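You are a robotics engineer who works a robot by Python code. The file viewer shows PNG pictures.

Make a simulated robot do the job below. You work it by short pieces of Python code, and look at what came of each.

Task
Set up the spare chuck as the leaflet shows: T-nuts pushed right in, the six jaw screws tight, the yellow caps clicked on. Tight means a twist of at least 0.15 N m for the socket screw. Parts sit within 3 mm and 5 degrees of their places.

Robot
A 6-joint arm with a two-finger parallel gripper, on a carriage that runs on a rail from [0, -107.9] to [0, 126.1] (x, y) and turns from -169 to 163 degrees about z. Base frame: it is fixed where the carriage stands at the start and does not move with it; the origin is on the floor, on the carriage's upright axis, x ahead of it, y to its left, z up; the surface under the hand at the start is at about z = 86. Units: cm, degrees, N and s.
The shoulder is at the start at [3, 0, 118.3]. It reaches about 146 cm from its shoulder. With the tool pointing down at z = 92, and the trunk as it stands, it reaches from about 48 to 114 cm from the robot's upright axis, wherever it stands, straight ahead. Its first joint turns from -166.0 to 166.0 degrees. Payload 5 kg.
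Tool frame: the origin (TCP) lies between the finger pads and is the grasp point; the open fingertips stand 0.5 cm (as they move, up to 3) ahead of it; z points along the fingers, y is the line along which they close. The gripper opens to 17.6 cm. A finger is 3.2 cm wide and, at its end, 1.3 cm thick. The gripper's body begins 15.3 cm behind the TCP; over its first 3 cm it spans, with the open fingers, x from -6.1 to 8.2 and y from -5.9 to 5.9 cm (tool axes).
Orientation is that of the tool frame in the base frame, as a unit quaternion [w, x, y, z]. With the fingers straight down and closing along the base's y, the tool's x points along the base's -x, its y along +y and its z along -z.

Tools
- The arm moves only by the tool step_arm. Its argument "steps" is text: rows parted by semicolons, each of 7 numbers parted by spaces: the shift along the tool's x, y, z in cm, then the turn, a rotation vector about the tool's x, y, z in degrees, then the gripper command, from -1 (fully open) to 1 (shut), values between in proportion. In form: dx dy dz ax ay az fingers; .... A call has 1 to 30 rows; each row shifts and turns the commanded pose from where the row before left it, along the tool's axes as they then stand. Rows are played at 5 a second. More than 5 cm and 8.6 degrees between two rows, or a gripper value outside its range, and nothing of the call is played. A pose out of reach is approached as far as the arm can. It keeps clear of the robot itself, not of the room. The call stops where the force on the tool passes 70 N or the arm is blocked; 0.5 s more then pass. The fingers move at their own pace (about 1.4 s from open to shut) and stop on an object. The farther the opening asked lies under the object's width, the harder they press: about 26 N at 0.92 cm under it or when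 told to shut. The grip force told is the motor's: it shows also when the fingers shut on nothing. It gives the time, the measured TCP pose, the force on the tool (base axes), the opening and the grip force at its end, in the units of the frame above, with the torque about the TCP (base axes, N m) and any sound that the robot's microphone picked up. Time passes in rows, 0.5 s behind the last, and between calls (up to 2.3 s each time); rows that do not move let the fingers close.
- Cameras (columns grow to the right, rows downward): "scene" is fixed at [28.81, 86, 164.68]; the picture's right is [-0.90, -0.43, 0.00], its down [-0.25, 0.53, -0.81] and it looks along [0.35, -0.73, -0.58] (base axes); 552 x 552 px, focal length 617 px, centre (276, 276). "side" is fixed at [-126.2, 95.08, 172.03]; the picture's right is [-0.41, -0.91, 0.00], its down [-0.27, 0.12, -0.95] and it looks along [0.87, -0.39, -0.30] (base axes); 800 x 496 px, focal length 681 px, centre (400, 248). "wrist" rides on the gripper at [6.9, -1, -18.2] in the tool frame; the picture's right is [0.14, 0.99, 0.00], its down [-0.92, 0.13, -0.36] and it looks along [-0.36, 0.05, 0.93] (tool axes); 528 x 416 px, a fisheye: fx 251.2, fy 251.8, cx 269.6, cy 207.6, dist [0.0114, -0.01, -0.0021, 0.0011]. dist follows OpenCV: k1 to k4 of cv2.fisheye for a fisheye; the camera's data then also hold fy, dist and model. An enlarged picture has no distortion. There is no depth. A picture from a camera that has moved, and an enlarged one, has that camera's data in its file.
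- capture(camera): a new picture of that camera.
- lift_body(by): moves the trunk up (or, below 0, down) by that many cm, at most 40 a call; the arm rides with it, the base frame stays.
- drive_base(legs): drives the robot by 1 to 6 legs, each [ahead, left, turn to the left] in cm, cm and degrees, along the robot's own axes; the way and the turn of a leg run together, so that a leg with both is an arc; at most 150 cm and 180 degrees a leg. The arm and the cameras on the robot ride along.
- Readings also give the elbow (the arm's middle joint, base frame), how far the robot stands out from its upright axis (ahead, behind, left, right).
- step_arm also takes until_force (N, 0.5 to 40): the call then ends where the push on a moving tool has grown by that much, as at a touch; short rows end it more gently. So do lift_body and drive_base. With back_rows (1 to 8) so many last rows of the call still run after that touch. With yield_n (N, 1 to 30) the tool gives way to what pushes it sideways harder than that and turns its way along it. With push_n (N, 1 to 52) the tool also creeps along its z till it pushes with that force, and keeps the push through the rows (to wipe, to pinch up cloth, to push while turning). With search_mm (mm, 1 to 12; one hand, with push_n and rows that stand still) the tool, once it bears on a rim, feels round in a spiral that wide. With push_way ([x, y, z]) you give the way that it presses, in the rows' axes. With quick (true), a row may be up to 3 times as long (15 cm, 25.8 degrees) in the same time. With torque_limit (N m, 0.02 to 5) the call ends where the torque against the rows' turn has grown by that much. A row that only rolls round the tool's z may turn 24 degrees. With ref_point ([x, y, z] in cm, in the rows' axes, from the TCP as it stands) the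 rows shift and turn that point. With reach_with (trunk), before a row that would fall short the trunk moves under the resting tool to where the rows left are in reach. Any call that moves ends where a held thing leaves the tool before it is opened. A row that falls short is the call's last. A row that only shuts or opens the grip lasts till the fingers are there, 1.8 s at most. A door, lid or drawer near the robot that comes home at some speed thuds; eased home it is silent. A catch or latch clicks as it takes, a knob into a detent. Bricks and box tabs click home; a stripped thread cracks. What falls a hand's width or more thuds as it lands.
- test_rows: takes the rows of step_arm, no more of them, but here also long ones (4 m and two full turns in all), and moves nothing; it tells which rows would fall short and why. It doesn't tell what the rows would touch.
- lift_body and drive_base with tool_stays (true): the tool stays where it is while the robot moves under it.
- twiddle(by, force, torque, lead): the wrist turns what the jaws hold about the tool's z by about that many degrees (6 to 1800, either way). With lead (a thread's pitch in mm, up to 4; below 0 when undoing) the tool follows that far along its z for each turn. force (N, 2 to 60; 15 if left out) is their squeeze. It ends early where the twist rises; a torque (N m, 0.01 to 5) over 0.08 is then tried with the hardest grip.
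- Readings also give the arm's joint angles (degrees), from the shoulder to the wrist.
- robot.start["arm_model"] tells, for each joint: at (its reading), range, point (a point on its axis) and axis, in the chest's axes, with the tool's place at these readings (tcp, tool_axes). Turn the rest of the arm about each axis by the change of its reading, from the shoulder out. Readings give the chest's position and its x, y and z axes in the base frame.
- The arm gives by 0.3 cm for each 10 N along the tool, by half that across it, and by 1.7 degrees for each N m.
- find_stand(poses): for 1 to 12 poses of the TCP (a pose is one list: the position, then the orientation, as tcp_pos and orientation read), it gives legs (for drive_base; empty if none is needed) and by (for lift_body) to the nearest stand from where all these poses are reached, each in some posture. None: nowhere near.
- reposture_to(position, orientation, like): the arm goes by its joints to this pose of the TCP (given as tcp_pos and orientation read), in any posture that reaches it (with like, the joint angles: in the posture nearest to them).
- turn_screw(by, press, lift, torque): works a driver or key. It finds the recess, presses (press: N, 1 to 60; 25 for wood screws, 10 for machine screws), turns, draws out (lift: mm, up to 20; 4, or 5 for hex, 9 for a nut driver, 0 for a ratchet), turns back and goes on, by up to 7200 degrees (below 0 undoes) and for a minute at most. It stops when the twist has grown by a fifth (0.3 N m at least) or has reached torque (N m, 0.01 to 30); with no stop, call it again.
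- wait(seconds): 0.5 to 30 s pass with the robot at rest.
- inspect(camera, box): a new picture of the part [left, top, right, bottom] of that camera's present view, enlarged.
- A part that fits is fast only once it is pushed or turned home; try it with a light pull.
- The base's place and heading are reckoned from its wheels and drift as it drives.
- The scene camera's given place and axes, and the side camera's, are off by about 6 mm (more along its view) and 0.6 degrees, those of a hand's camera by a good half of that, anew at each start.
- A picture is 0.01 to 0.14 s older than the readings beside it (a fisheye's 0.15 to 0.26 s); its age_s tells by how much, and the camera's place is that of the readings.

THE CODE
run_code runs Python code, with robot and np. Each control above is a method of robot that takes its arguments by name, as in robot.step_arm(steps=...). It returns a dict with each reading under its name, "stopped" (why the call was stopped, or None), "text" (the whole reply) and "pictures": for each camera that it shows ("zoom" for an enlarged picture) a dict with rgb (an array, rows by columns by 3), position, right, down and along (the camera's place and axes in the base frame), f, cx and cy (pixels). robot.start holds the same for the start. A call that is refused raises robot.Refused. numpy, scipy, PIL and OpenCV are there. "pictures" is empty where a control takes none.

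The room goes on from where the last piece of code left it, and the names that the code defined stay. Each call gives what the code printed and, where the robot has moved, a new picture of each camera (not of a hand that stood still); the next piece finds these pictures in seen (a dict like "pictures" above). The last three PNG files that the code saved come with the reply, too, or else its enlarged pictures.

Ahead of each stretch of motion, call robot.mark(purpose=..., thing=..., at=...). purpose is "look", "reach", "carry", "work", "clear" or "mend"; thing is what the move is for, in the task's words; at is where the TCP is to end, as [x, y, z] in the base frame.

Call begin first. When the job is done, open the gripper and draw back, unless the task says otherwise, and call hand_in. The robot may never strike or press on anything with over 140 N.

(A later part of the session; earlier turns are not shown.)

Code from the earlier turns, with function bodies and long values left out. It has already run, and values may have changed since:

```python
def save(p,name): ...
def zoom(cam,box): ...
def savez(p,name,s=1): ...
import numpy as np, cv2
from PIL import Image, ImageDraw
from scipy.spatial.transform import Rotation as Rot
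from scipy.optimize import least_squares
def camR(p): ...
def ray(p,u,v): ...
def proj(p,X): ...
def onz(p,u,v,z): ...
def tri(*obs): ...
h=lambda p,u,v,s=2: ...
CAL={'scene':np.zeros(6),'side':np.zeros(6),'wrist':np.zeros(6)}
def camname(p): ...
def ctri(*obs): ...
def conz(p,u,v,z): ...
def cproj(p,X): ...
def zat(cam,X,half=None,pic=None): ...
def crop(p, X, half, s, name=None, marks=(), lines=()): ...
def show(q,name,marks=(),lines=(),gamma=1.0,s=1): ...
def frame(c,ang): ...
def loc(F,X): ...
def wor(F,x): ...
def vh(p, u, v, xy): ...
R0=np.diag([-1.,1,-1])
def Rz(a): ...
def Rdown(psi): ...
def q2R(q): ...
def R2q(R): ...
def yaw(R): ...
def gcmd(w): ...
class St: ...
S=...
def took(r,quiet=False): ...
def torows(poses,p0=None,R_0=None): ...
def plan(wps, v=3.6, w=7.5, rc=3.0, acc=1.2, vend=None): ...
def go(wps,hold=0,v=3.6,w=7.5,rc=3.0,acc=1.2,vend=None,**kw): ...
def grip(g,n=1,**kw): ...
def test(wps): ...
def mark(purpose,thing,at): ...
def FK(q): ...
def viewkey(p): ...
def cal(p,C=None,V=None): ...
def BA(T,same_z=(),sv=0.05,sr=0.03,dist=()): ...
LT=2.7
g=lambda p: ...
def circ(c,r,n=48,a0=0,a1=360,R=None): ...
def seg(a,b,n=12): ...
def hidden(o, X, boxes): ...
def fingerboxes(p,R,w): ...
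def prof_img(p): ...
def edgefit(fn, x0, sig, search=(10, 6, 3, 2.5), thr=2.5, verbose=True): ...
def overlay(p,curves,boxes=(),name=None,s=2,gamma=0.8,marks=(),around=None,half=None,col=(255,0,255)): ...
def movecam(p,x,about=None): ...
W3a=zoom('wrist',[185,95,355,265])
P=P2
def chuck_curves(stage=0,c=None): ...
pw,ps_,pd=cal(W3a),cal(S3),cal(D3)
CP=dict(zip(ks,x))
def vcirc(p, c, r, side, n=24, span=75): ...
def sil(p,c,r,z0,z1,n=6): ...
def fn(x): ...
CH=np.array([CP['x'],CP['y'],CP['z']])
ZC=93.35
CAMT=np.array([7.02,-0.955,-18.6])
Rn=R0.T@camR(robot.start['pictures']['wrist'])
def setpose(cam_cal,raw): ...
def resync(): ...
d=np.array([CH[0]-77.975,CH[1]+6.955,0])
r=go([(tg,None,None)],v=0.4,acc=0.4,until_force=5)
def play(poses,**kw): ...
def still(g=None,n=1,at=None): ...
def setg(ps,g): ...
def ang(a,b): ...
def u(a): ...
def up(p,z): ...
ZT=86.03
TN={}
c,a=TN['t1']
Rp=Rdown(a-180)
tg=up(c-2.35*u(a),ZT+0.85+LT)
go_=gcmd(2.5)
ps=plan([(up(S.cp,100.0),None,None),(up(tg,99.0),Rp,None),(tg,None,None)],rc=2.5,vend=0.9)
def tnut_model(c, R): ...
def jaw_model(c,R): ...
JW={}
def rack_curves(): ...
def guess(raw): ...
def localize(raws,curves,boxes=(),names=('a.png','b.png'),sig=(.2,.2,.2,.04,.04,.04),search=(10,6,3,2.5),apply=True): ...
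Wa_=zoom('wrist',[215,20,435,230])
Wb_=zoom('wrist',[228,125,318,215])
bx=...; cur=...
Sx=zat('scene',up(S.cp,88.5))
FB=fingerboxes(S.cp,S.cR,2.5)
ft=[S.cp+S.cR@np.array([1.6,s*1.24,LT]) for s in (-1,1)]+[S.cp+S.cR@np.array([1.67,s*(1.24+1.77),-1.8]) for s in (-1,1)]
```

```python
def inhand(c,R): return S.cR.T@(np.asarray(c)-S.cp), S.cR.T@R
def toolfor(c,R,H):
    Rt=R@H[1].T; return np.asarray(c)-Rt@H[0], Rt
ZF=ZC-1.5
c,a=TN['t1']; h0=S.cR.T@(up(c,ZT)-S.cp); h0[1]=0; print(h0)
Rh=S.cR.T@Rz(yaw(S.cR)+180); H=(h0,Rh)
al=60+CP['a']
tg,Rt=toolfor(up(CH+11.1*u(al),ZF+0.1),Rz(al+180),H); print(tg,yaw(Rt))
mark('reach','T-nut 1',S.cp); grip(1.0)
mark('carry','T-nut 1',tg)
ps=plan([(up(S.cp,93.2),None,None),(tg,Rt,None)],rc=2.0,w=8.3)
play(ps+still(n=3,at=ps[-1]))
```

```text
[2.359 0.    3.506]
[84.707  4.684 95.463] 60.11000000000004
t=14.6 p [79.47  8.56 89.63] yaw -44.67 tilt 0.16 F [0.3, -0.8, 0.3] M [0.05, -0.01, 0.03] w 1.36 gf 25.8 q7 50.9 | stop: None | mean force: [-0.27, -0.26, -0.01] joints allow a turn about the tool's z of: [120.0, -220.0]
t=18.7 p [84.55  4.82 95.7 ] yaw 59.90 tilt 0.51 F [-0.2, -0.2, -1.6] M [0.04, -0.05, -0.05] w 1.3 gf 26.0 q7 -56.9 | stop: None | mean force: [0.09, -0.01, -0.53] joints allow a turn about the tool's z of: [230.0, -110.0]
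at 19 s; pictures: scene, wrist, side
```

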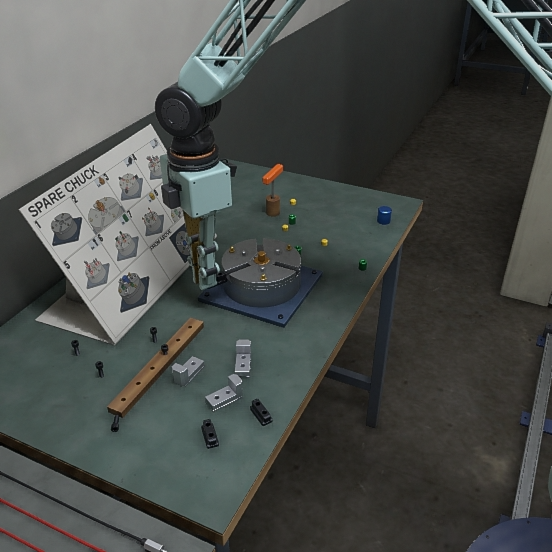

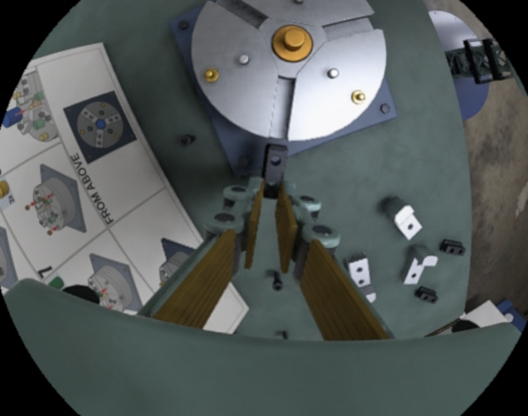

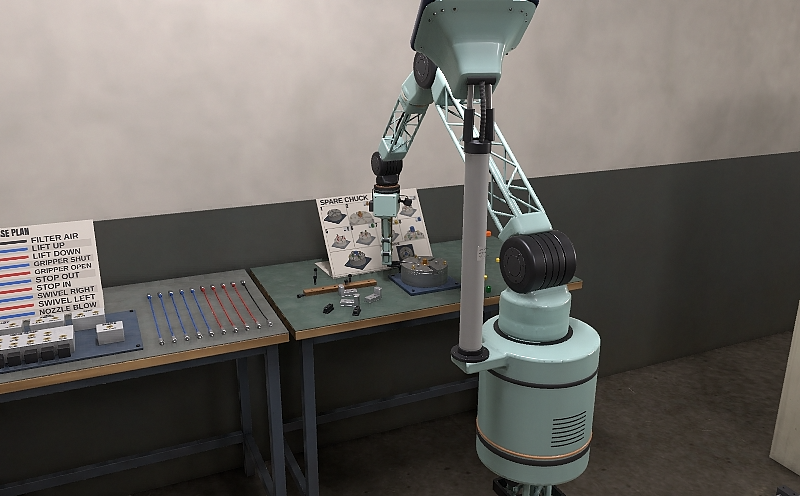

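```python
def slot_curves(al,filled=False):
    G=frame([CP['x'],CP['y'],0],al); L=[]
    for s in (-1,1): L.append(wor(G,seg([3.1,s*0.72,ZC-.02],[7.7,s*0.72,ZC-.02],14)))
    return L
def plate_curves():
    F=frame([CP['x'],CP['y'],0],CP['a']); L=[]
    for sx in (-1,1):
        for sy in (-1,1): L.append(wor(F,circ([sx*8.5,sy*8.5,87.5],0.56,12)))
    return L
chuckbox=[(up(CH,90.1),Rz(a_),[7.5,3.1,3.1]) for a_ in (0,45,90,135)]
def pin_curves():
    F=frame([CP['x'],CP['y'],0],CP['a']); return [circ(wor(F,4.09*u(120*k))+[0,0,94.19],0.27,16) for k in range(3)]
Wa_=zoom('wrist',[185,0,395,200]); Wb_=zoom('wrist',[232,100,322,190])
cur=chuck_curves(0)+[circ(up(CH,ZC),1.6,40),circ(up(CH,95.02),0.76,24)]
o=localize([Wa_,Wb_],cur,[],names=('a.png',None),sig=(.2,.2,.2,.1,.1,.1))
c0=S.cp+S.cR@H[0]; R_0=S.cR@H[1]; print('expected',c0,np.degrees(R_0[:2,2]))
Sx=cal(zat('scene',c0)); Dx=cal(zat('side',c0)); FB=fingerboxes(S.cp,S.cR,S.last['width'])
def fitpart(model,c0,R_0,pics,boxes,sig=(.2,.2,.2,1,1,1),search=(8,5,3,2.5)):
    for p in pics: prof_img(p)
    def pose(x): return c0+x[:3], Rot.from_rotvec(np.radians(x[3:6])).as_matrix()@R_0
    def fn(x):
        L,B=model(*pose(x)); return [(p,L,B+list(boxes)) for p in pics]
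    x=edgefit(fn,np.zeros(6),sig,search=search); c,R=pose(x)
    print('part at',c,'axis %.2f'%ang([0,0],R[:,0]),'lean',np.degrees(R[:2,2]))
    return c,R,fn(x)
c,R,f=fitpart(tnut_model,c0,R_0,[o[1],Sx,Dx],FB+chuckbox)
print('in slot frame',loc(frame(up(CH,ZF),al),c), np.degrees(Rz(al).T@R[:,2]))
overlay(f[0][0],f[0][1]+cur,f[0][2][:-4],name='b.png')
im1=overlay(*f[1],around=c,half=110,s=4); im2=overlay(*f[2],around=c,half=55,s=8)
def hcat(ims,name):
    im=Image.new('RGB',(sum(i.width for i in ims),max(i.height for i in ims))); x=0
    for i in ims: im.paste(i,(x,0)); x+=i.width
    im.save(name)
hcat([im1,im2],'c.png')
```

```text
fit n=315 inl=0.62 med=0.48px x [-0.026 -0.035  0.124 -0.067  0.116  0.022] sd [0.02  0.026 0.01  0.068 0.052 0.021]
pose [84.681  4.649 95.586] was [84.707  4.684 95.463] off to reading [ 0.131 -0.171 -0.114] yaw 59.78 tilt [-0.274  0.314]
expected [83.477  2.63  92.075] [ 0.158 -0.046]
fit n=295 inl=0.71 med=0.31px x [-0.036 -0.004 -0.162 -0.718  0.609  0.302] sd [0.002 0.003 0.004 0.097 0.097 0.071]
Traceback (most recent call last):
  File "code31", line 27, in <module>
    c,R,f=fitpart(tnut_model,c0,R_0,[o[1],Sx,Dx],FB+chuckbox)
          ~~~~~~~^^^^^^^^^^^^^^^^^^^^^^^^^^^^^^^^^^^^^^^^^^^^
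  File "code31", line 25, in fitpart
    print('part at',c,'axis %.2f'%ang([0,0],R[:,0]),'lean',np.degrees(R[:2,2]))
                                  ~~~^^^^^^^^^^^^^^
  File "code28", line 24, in ang
    def ang(a,b): d=np.asarray(b)-np.asarray(a); return np.degrees(np.arctan2(d[1],d[0]))
                    ~~~~~~~~~~~~~^~~~~~~~~~~~~~
ValueError: operands could not be broadcast together with shapes (3,) (2,)
at 19 s; pictures: a.png
```

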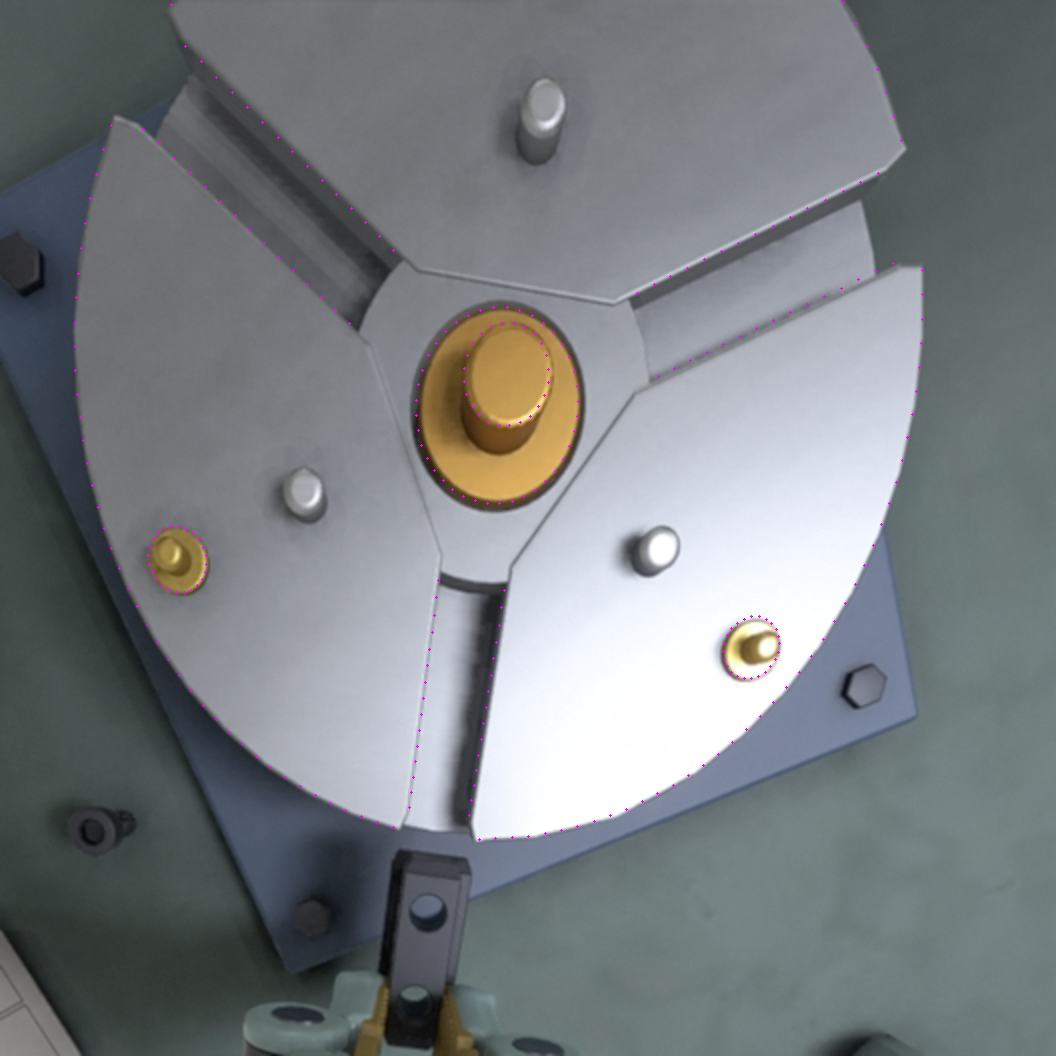

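```python
def fitpart(model,c0,R_0,pics,boxes,sig=(.2,.2,.2,1,1,1),search=(8,5,3,2.5)):
    for p in pics: prof_img(p)
    def pose(x): return c0+x[:3], Rot.from_rotvec(np.radians(x[3:6])).as_matrix()@R_0
    def fn(x):
        L,B=model(*pose(x)); return [(p,L,B+list(boxes)) for p in pics]
    x=edgefit(fn,np.zeros(6),sig,search=search); c,R=pose(x)
    print('part at',c,'axis %.2f'%ang([0,0,0],R[:,0]),'lean',np.degrees(R[:2,2]))
    return c,R,fn(x)
def hcat(ims,name):
    im=Image.new('RGB',(sum(i.width for i in ims),max(i.height for i in ims))); x=0
    for i in ims: im.paste(i,(x,0)); x+=i.width
    im.save(name)
c,R,f=fitpart(tnut_model,c0,R_0,[o[1],Sx,Dx],FB+chuckbox)
print('in slot frame',loc(frame(up(CH,ZF),al),c), np.degrees(Rz(al).T@R[:,2]))
G=frame([CP['x'],CP['y'],0],al)
mouth=[wor(G,seg([8.15,-1.2,ZF],[8.15,1.2,ZF],12))]+[wor(G,seg([8.13,s*1.2,ZF+.7],[8.17,s*.9,ZF+.7],3)) for s in (-1,1)]
overlay(f[0][0],f[0][1]+cur,f[0][2][:-4],name='b.png')
ft=[S.cp+S.cR@np.array([sx*1.6,s*.65,LT]) for s in (-1,1) for sx in (-1,1)]
im1=overlay(f[1][0],f[1][1]+mouth,f[1][2][:-4],around=c,half=110,s=4,marks=ft); im2=overlay(*f[2],around=c,half=55,s=8,marks=ft)
hcat([im1,im2],'c.png')
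```

```text
fit n=295 inl=0.71 med=0.31px x [-0.036 -0.004 -0.162 -0.718  0.609  0.302] sd [0.002 0.003 0.004 0.097 0.097 0.071]
part at [83.441  2.626 91.913] axis -119.92 lean [0.765 0.674]
in slot frame [11.033  0.058  0.063] [ 0.966 -0.327 57.287]
at 19 s; pictures: b.png, c.png
```

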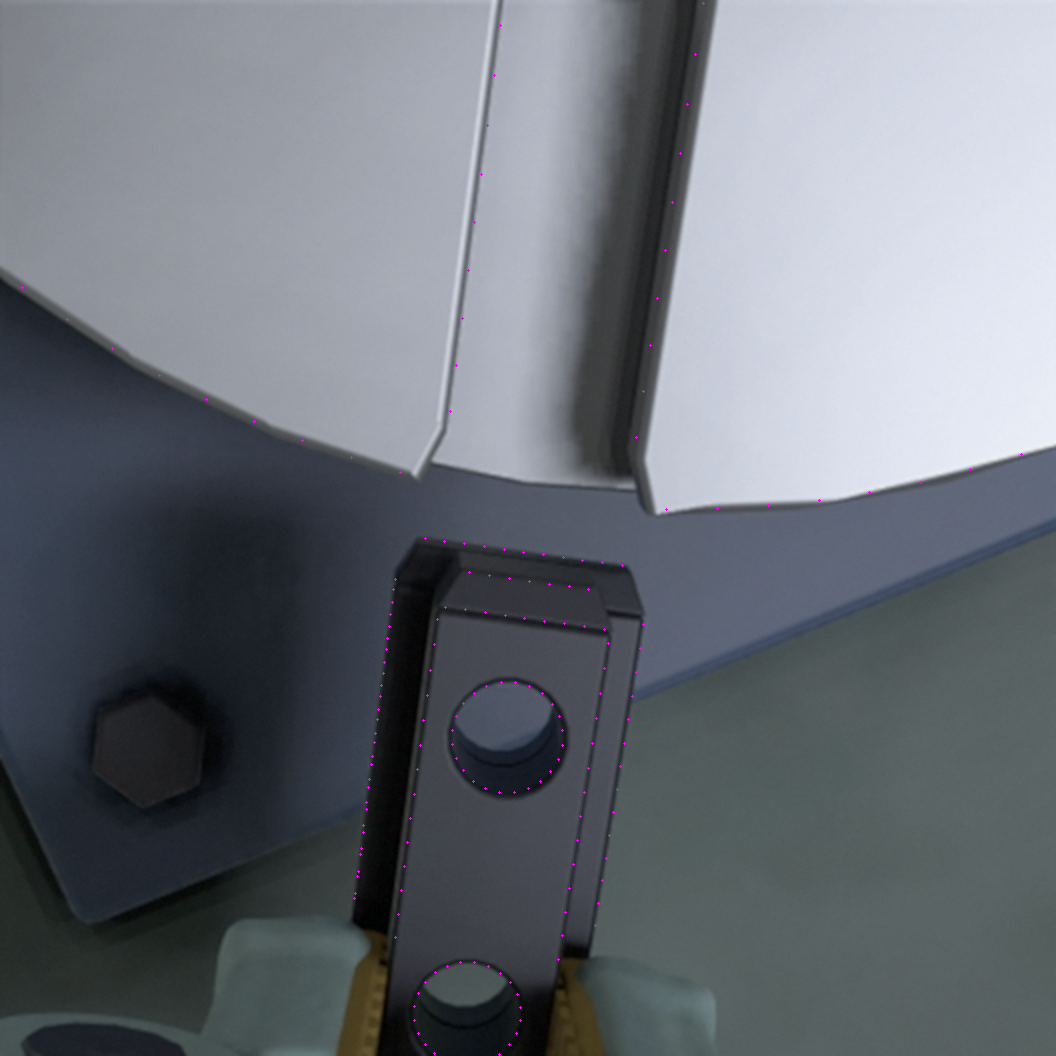

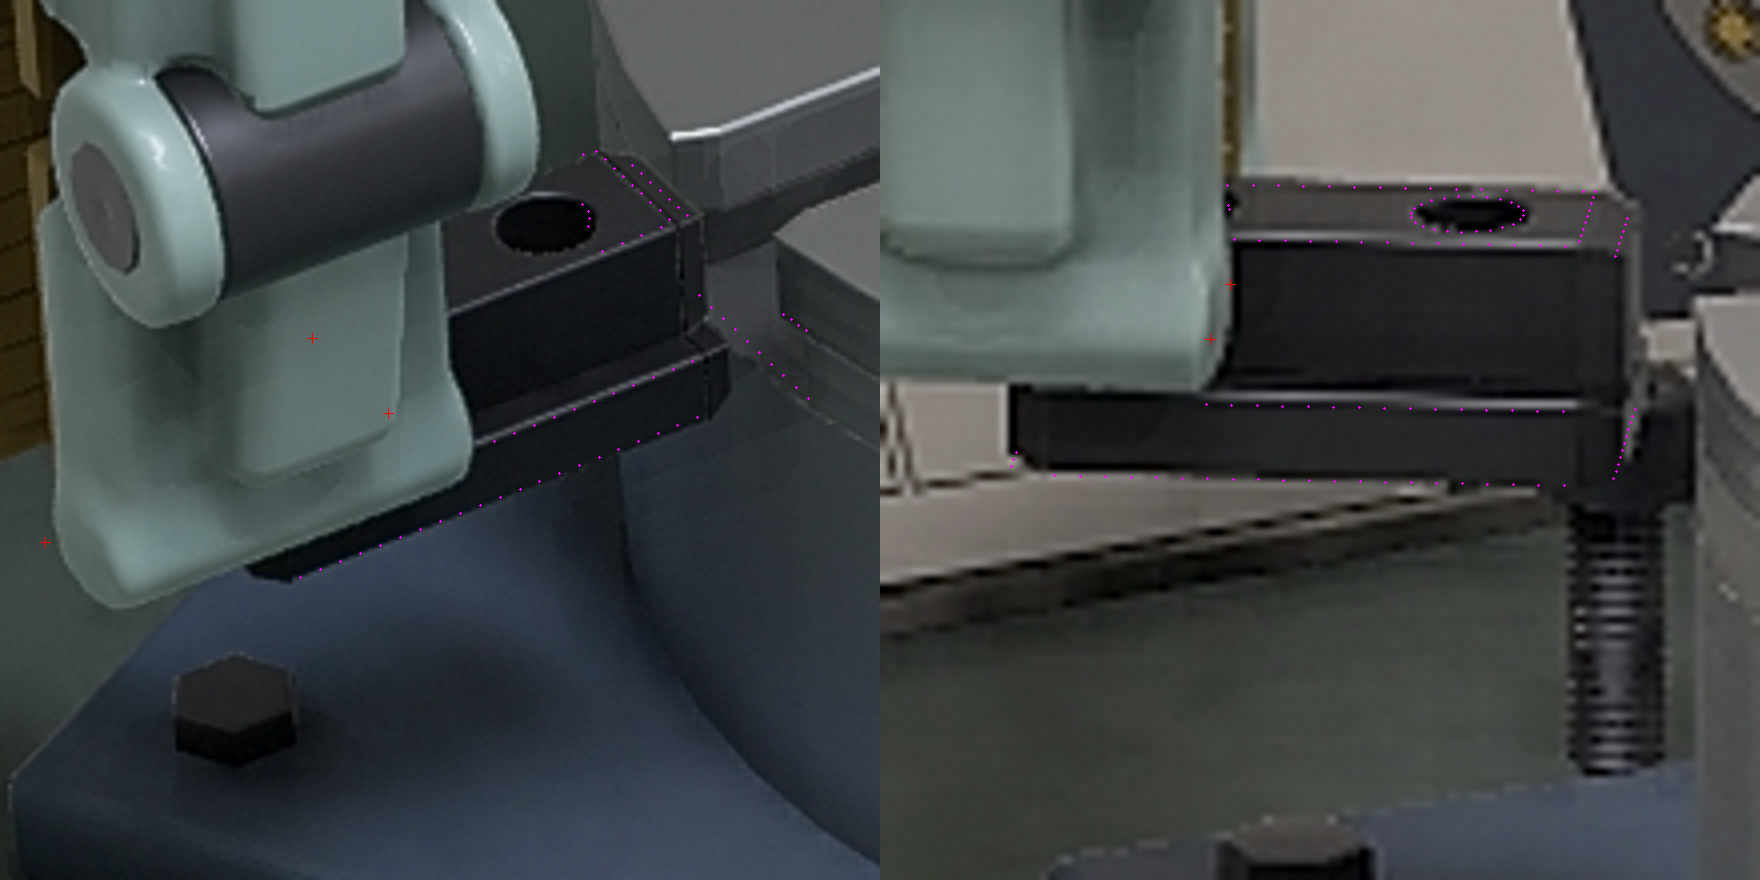

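```python
Rc=Rot.from_rotvec(0.7*Rot.from_matrix(R@Rz(ang([0,0,0],R[:,0])).T).as_rotvec()).as_matrix()@Rz(ang([0,0,0],R[:,0]))
H=inhand(c,Rc); print(H[0])
t0,Rt=toolfor(up(CH+10.7*u(al),ZF+0.07),Rz(al+180),H); t1_,_=toolfor(up(CH+7.65*u(al),ZF+0.06),Rz(al+180),H)
print(t0,t1_,np.degrees(Rt[:2,2]),yaw(Rt))
mark('carry','T-nut 1',t1_)
ps=plan([(t0,Rt,None),(t1_,None,None)],v=0.35,acc=0.3,rc=0.1)
r=play(ps,until_force=5)
```

```text
[2.381 0.028 3.668]
[84.53   4.302 95.621] [83.01   1.657 95.611] [0.261 0.786] 59.81144107186184
t=21.2 p [82.95  1.72 95.52] yaw 59.85 tilt 0.67 F [0.8, 0.1, 0.0] M [0.03, -0.11, 0.02] w 1.3 gf 25.3 q7 -59.5 | stop: None | joints allow a turn about the tool's z of: [230.0, -110.0]
at 21 s; pictures: scene, wrist, side
```

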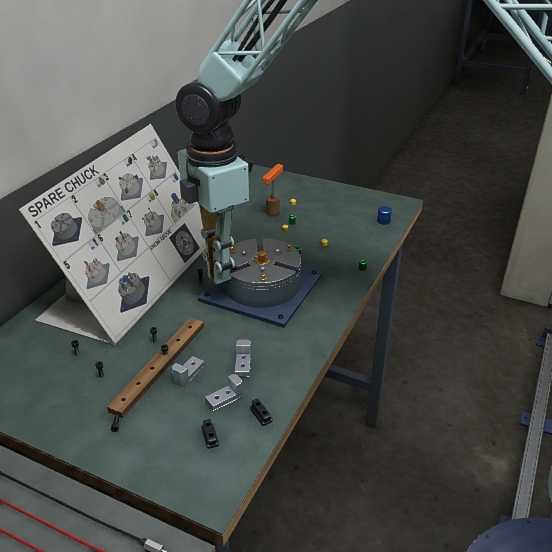

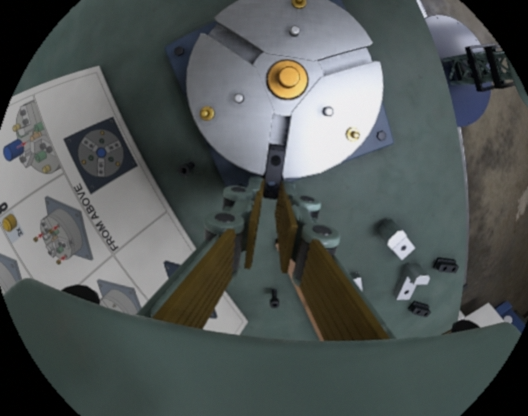

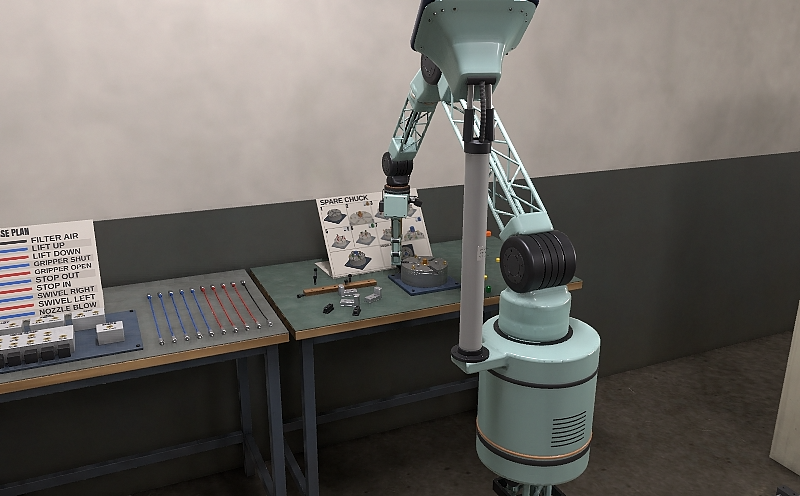

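```python
def finger_model(p,R,w):
    L=[]; Ry=R@np.array([[0,0,1],[0,1,0],[-1,0,0.]])
    for s in (-1,1):
        for sx in (-1,1): L.append(circ(p+R@np.array([sx*1.67,s*(w/2+1.775),-1.8]),0.52,24,R=Ry))
    B=[(p+R@np.array([0,s*(w/2+1.775),-1.8]),R,[1.6,0.8,0.8]) for s in (-1,1)]+[(p+R@np.array([0,s*(w/2+0.6),-3]),R,[1.55,0.6,5.6]) for s in (-1,1)]
    return L,B
Sx=cal(zat('scene',S.cp)); Dx=cal(zat('side',S.cp))
L,B=finger_model(S.cp,S.cR,1.3)
tips=[seg(S.cp+S.cR@np.array([-1.6,s*y,LT]),S.cp+S.cR@np.array([1.6,s*y,LT]),16) for s in (-1,1) for y in (0.65,1.4)]
im1=overlay(Sx,L+tips,[],around=S.cp,half=150,s=3.5); im2=overlay(Dx,L+tips,[],around=S.cp,half=75,s=7)
hcat([im1,im2],'c.png')
Wa_=zoom('wrist',[180,0,395,200]); Wb_=zoom('wrist',[232,110,322,200])
cur=chuck_curves(0)+[circ(up(CH,ZC),1.6,40),circ(up(CH,95.02),0.76,24)]
o=localize([Wa_,Wb_],cur,[],names=('a.png','b.png'),sig=(.2,.2,.2,.1,.1,.1),apply=False)
```

```text
fit n=381 inl=0.66 med=0.50px x [-0.057  0.191 -0.088 -0.079 -0.173  0.194] sd [0.021 0.022 0.007 0.055 0.055 0.021]
at 21 s; pictures: a.png, b.png
```

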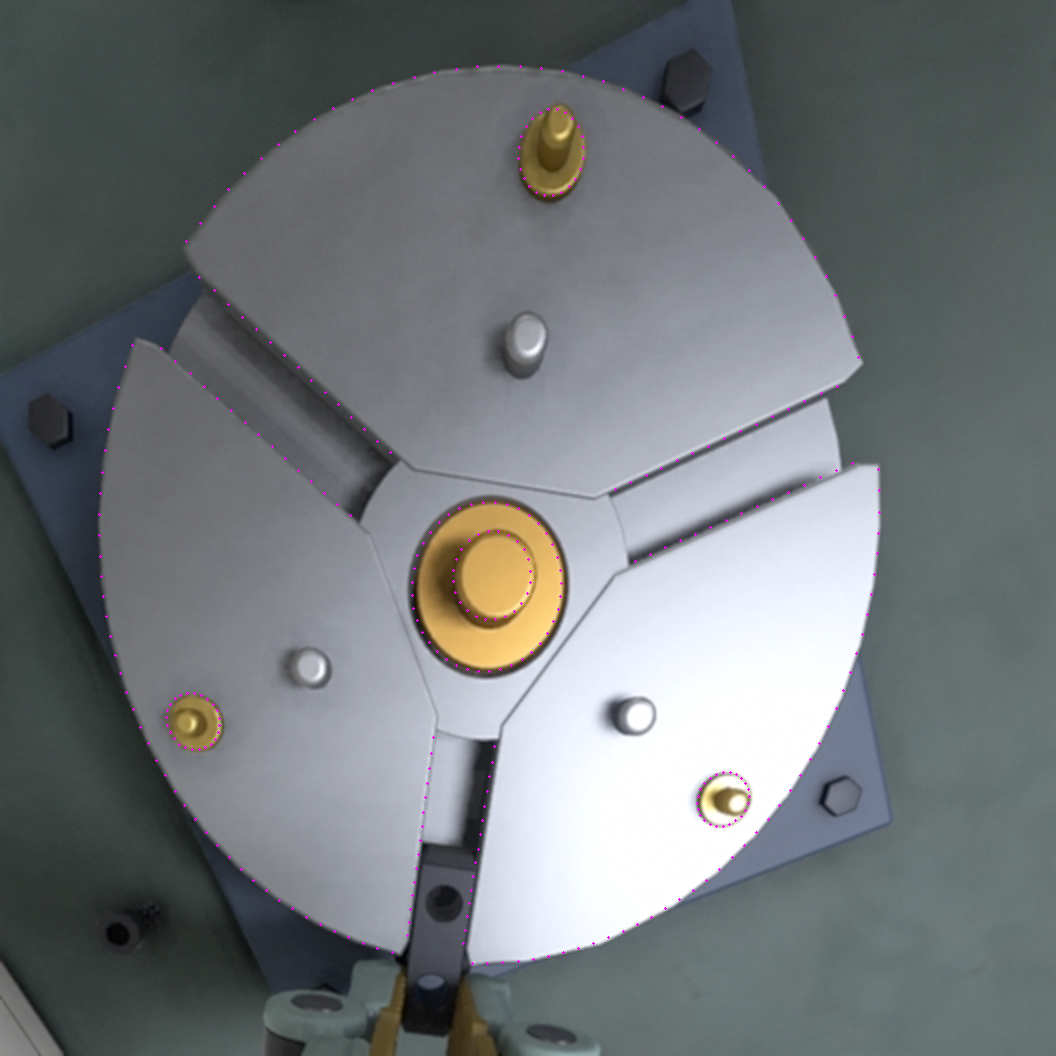

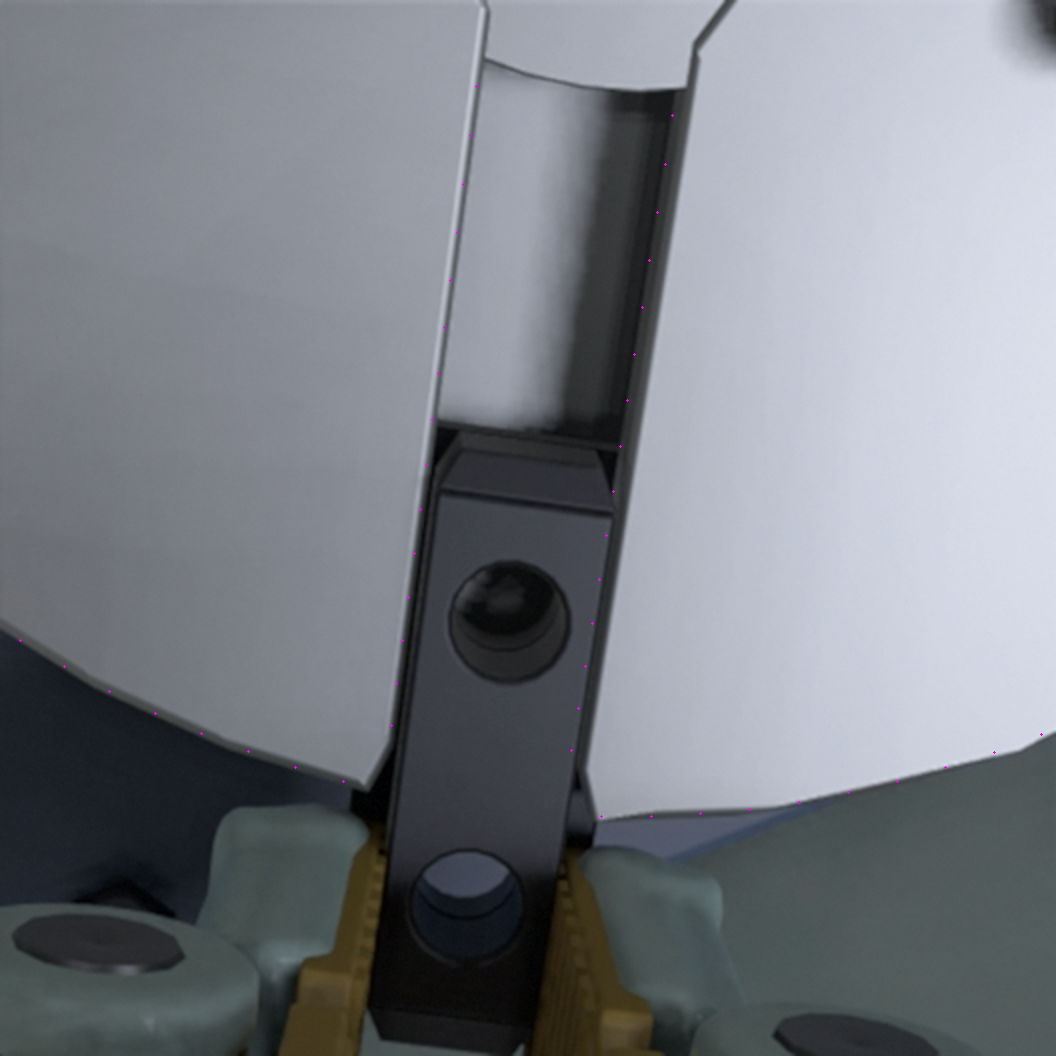

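View /workdir/runs/start0/c.png

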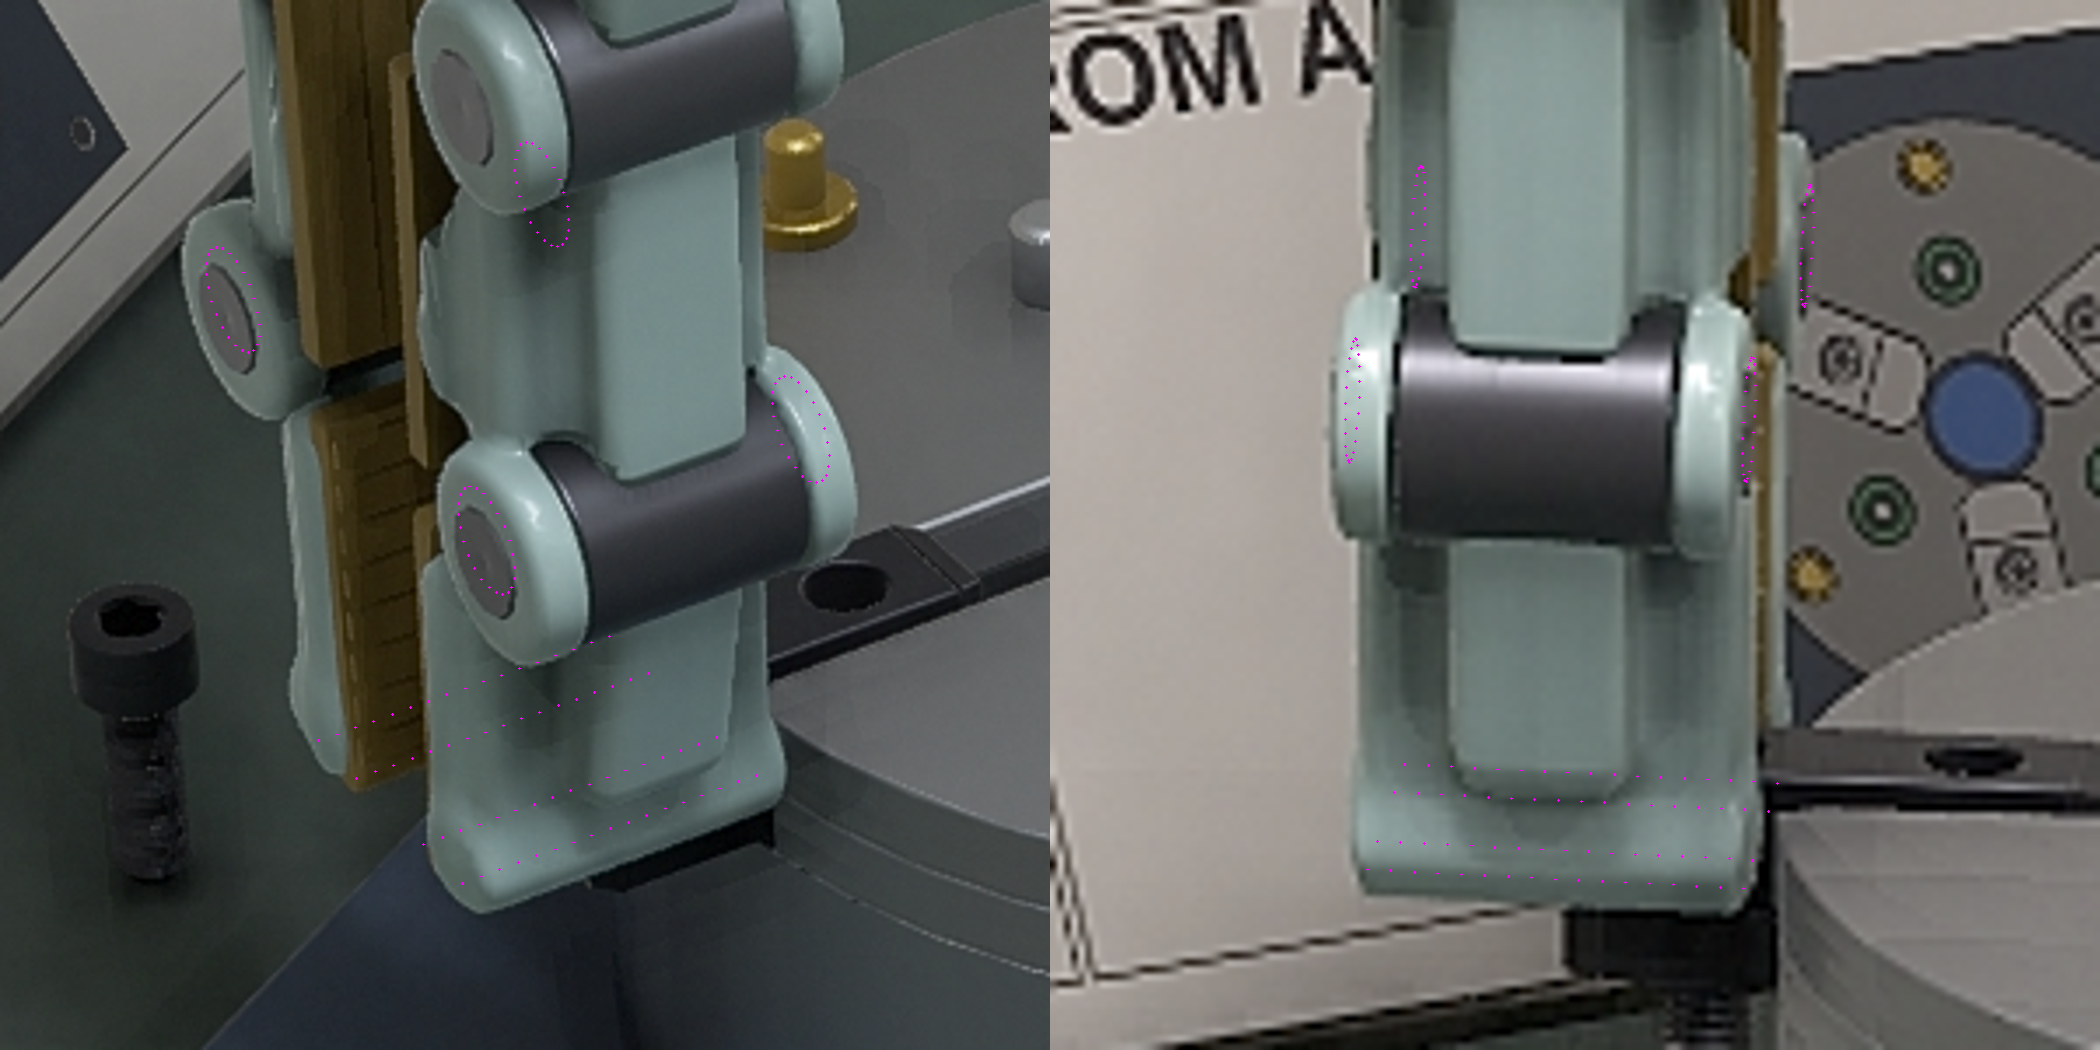

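```python
def fitfingers(pics,w,sig=(.2,.2,.2),search=(10,6,3,2.5),boxes=()):
    for p in pics: prof_img(p)
    def fn(x):
        L,B=finger_model(S.cp+x,S.cR,w); return [(p,L,B+list(boxes)) for p in pics]
    x=edgefit(fn,np.zeros(3),sig,search=search); return x,fn(x)
x,f=fitfingers([Sx,Dx],1.3)
im1=overlay(*f[0],around=S.cp,half=150,s=3.5); im2=overlay(*f[1],around=S.cp,half=75,s=7); hcat([im1,im2],'c.png')
print('cam from fingers',S.cp+x+S.cR@CAMT,'cam from chuck',o[0]['position'])
for r_ in (8.242,8.2,8.18):
    cc=chuck_curves(0,dict(CP,r=r_))+[circ(up(CH,ZC),1.6,40)]
    oo=localize([Wa_,Wb_],cc,[],names=(None,None),sig=(.2,.2,.2,.1,.1,.1),apply=False); print(r_,oo[0]['position'])
# point-based
pts={'pinA':(636,716),'pinB':(526,335),'pinC':(308,668),'nipA':(736,802),'nipB':(560,117),'nipC':(185,720),'bolt1':(842,795),'bolt2':(686,72),'bolt3':None}
g0=guess(Wa_)
def res(x):
    q=movecam(g0,x); return np.concatenate([(proj(q,P[k])-np.array(v)/2)/0.5 for k,v in pts.items() if v]+[x[3:]/0.1])
s=least_squares(res,np.zeros(6)); print(s.x,g0['position']+s.x[:3],np.abs(s.fun).max())
```

```text
fit n=106 inl=0.57 med=0.57px x [-0.034  0.144 -0.154] sd [0.01  0.01  0.011]
cam from fingers [ 80.187  -5.001 113.953] cam from chuck [ 80.173  -4.882 114.047]
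fit n=358 inl=0.67 med=0.48px x [-0.082  0.172 -0.087 -0.038 -0.231  0.193] sd [0.021 0.024 0.007 0.06  0.056 0.022]
8.242 [ 80.148  -4.901 114.048]
fit n=359 inl=0.65 med=0.50px x [-0.08   0.107 -0.183  0.084 -0.191  0.245] sd [0.021 0.023 0.007 0.059 0.056 0.021]
8.2 [ 80.151  -4.966 113.952]
fit n=359 inl=0.64 med=0.52px x [-0.07   0.113 -0.238  0.057 -0.159  0.227] sd [0.021 0.023 0.007 0.059 0.056 0.021]
8.18 [ 80.161  -4.96  113.897]
[ 0.001  0.037 -0.198  0.323 -0.065  0.061] [ 80.232  -5.036 113.937] 3.2293535908655735
at 21 s; pictures: none, as the robot has not moved
```

```python
CP['r']=8.2
S.cp=S.cp+[-0.03,0.1,-0.16]; S.off=S.cp-S.p
G=frame(up(CH,0),al); print(loc(G,S.cp))
mark('work','T-nut 1',up(CH+7.6*u(al),ZC+0.07+LT))
rr=loc(G,S.cp)[0]; Rl=Rdown(al)
p1=wor(G,[rr,0.02,ZC+0.07+LT])
ps=still(g=gcmd(2.1))
S.g=gcmd(2.1); ps+=plan([(p1,Rl,None)],v=0.5,acc=0.4); ps+=still(n=1,at=ps[-1]); ps+=still(g=1.0,at=ps[-1])
r=play(ps)
```

```text
[10.05   0.024 95.451]
t=23.6 p [83.04  1.72 96.24] yaw 60.41 tilt 0.26 F [0.6, -0.8, -0.1] M [0.01, 0.07, -0.02] w 0.0 gf 15.0 q7 -58.8 | stop: None | mean force: [0.06, 0.4, 1.17] joints allow a turn about the tool's z of: [230.0, -110.0]
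at 24 s; pictures: scene, wrist, side
```

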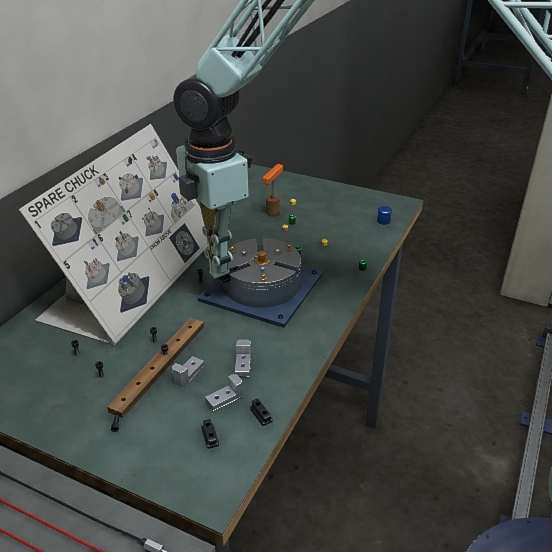

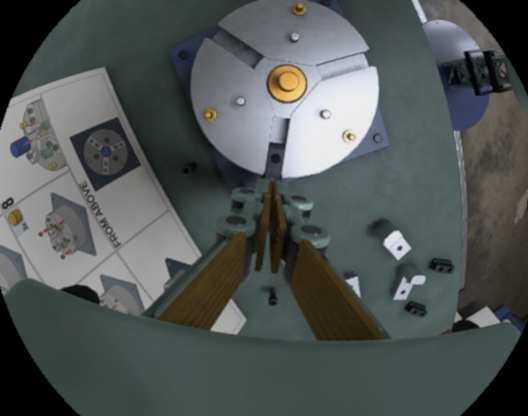

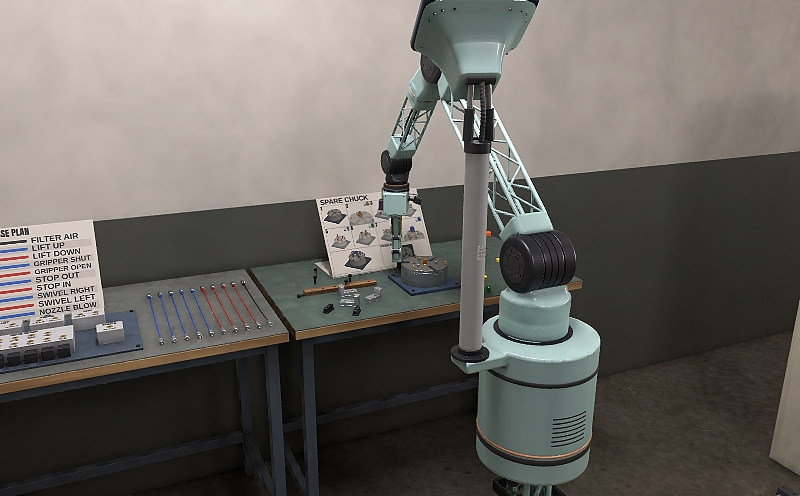

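```python
Sx=cal(zat('scene',S.cp)); Dx=cal(zat('side',S.cp))
x,f=fitfingers([Sx,Dx],0.0)
Wa_=zoom('wrist',[180,0,395,200]); Wb_=zoom('wrist',[232,110,322,200])
cur=chuck_curves(0)+[circ(up(CH,ZC),1.6,40)]
o=localize([Wa_,Wb_],cur,[],names=(None,None),sig=(.2,.2,.2,.1,.1,.1),apply=False)
FB=fingerboxes(S.cp,S.cR,0)
c,R,f2=fitpart(tnut_model,up(CH+7.65*u(al),ZF),Rz(al+180),[o[1],Sx,Dx],FB+[(up(CH,90.1),Rz(a_),[7.5,3.1,3.1]) for a_ in (0,45,90,135)][:0])
print(loc(G,c))
im1=overlay(Sx,[],[],around=S.cp-[0,0,2],half=110,s=4.5); im2=overlay(Dx,[],[],around=S.cp-[0,0,2],half=55,s=9); hcat([im1,im2],'c.png')
overlay(*f2[0],name='b.png')
```

```text
fit n=83 inl=0.55 med=0.55px x [-0.457  0.613  0.506] sd [0.015 0.014 0.015]
fit n=361 inl=0.70 med=0.52px x [-0.143 -0.07   0.168 -0.042 -0.149  0.251] sd [0.024 0.027 0.007 0.064 0.061 0.022]
fit n=226 inl=0.73 med=0.48px x [-0.019 -0.031 -0.009 -1.309 -1.502 -0.353] sd [0.008 0.006 0.004 0.18  0.276 0.151]
part at [81.787 -0.367 91.841] axis -120.25 lean [-1.498  1.313]
[ 7.614  0.    91.841]
at 24 s; pictures: c.png, b.png
```

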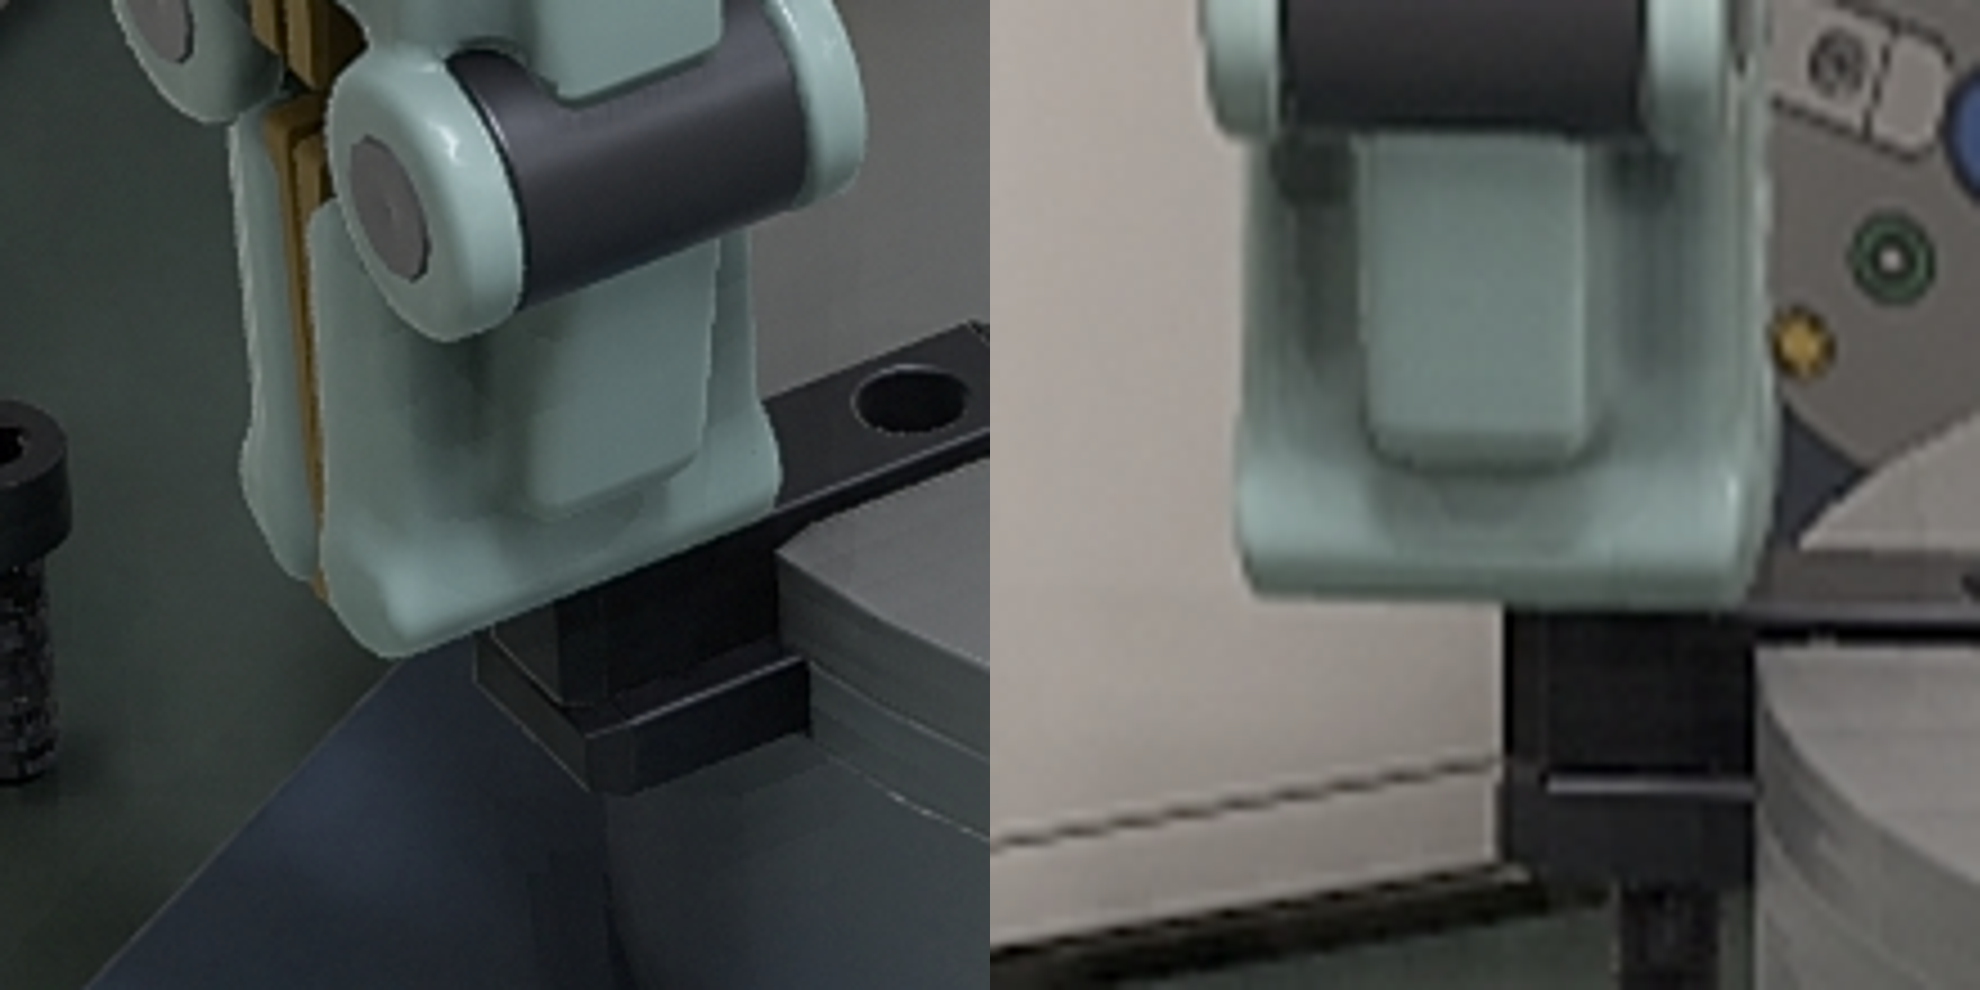

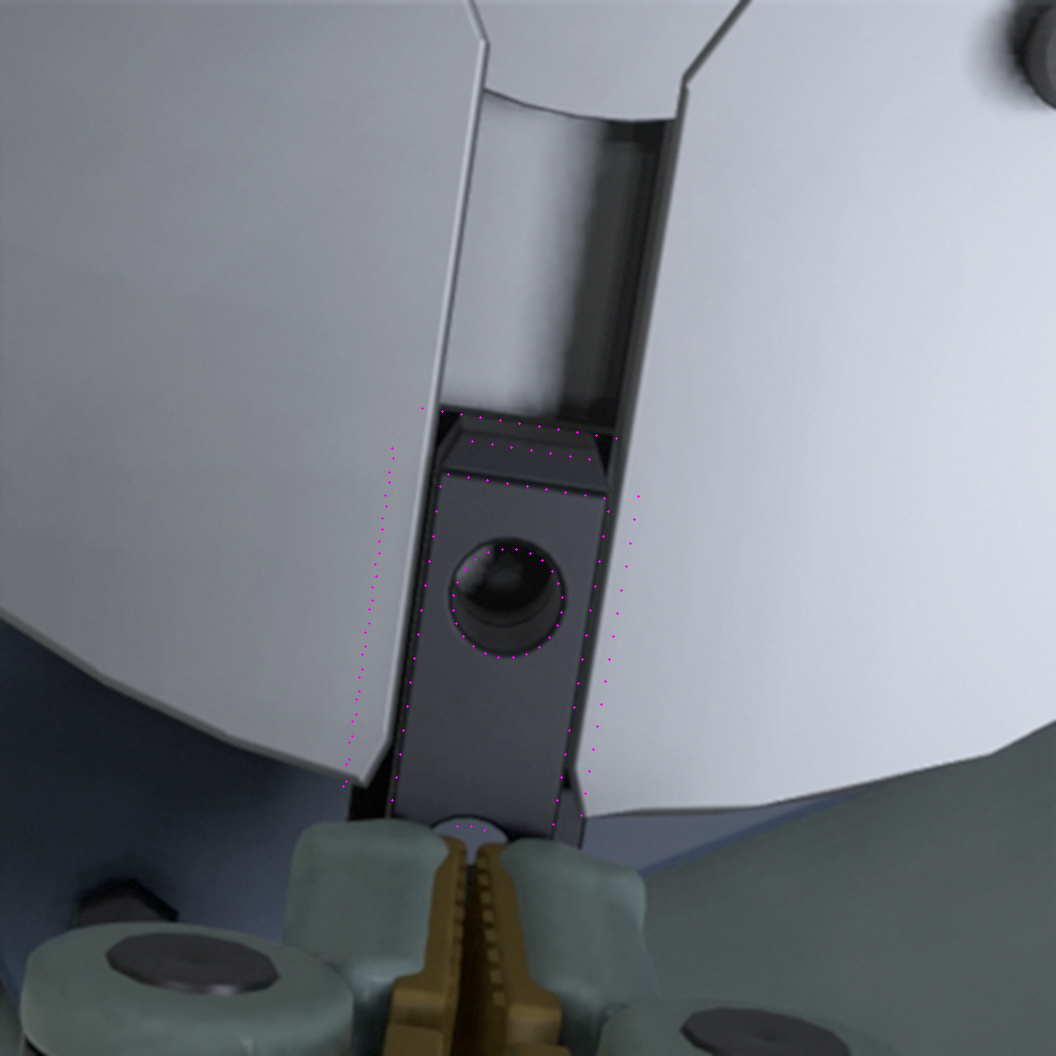

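```python
S.cp=S.cp+[-0.06,-0.03,0.17]; S.off=S.cp-S.p; print(loc(G,S.cp))
mark('mend','T-nut 1',wor(G,[8.7,0,ZC+LT]))
ps=still(g=gcmd(2.2)); S.g=gcmd(2.2)
ps+=[(wor(G,[rr_,0,z_]),Rl,S.g) for rr_,z_ in [(9.7,96.29),(9.1,96.27),(8.75,96.22),(8.7,96.14),(8.7,96.06),(8.7,95.98),(8.7,95.9),(8.7,95.82),(8.7,95.74)]]
r=play(ps,until_force=2.0)
```

```text
[ 9.994  0.057 96.29 ]
t=24.3 p [83.06  1.68 96.36] yaw 60.26 tilt 0.36 F [-0.5, -0.3, 2.1] M [-0.05, 0.0, -0.02] w 2.22 gf 0.1 q7 -58.7 | stop: stopped in row 1: the force on the tool changed by as much as was asked; the commanded pose now lies on the row's line, as far along as the tool got | joints allow a turn about the tool's z of: [230.0, -110.0] stopped in row 1: the force on the tool changed by as much as was asked; the commanded pose now lies on the row's line, as far along as the tool got
  now at [82.914  1.696 96.29 ]
at 24 s; pictures: scene, wrist, side
```

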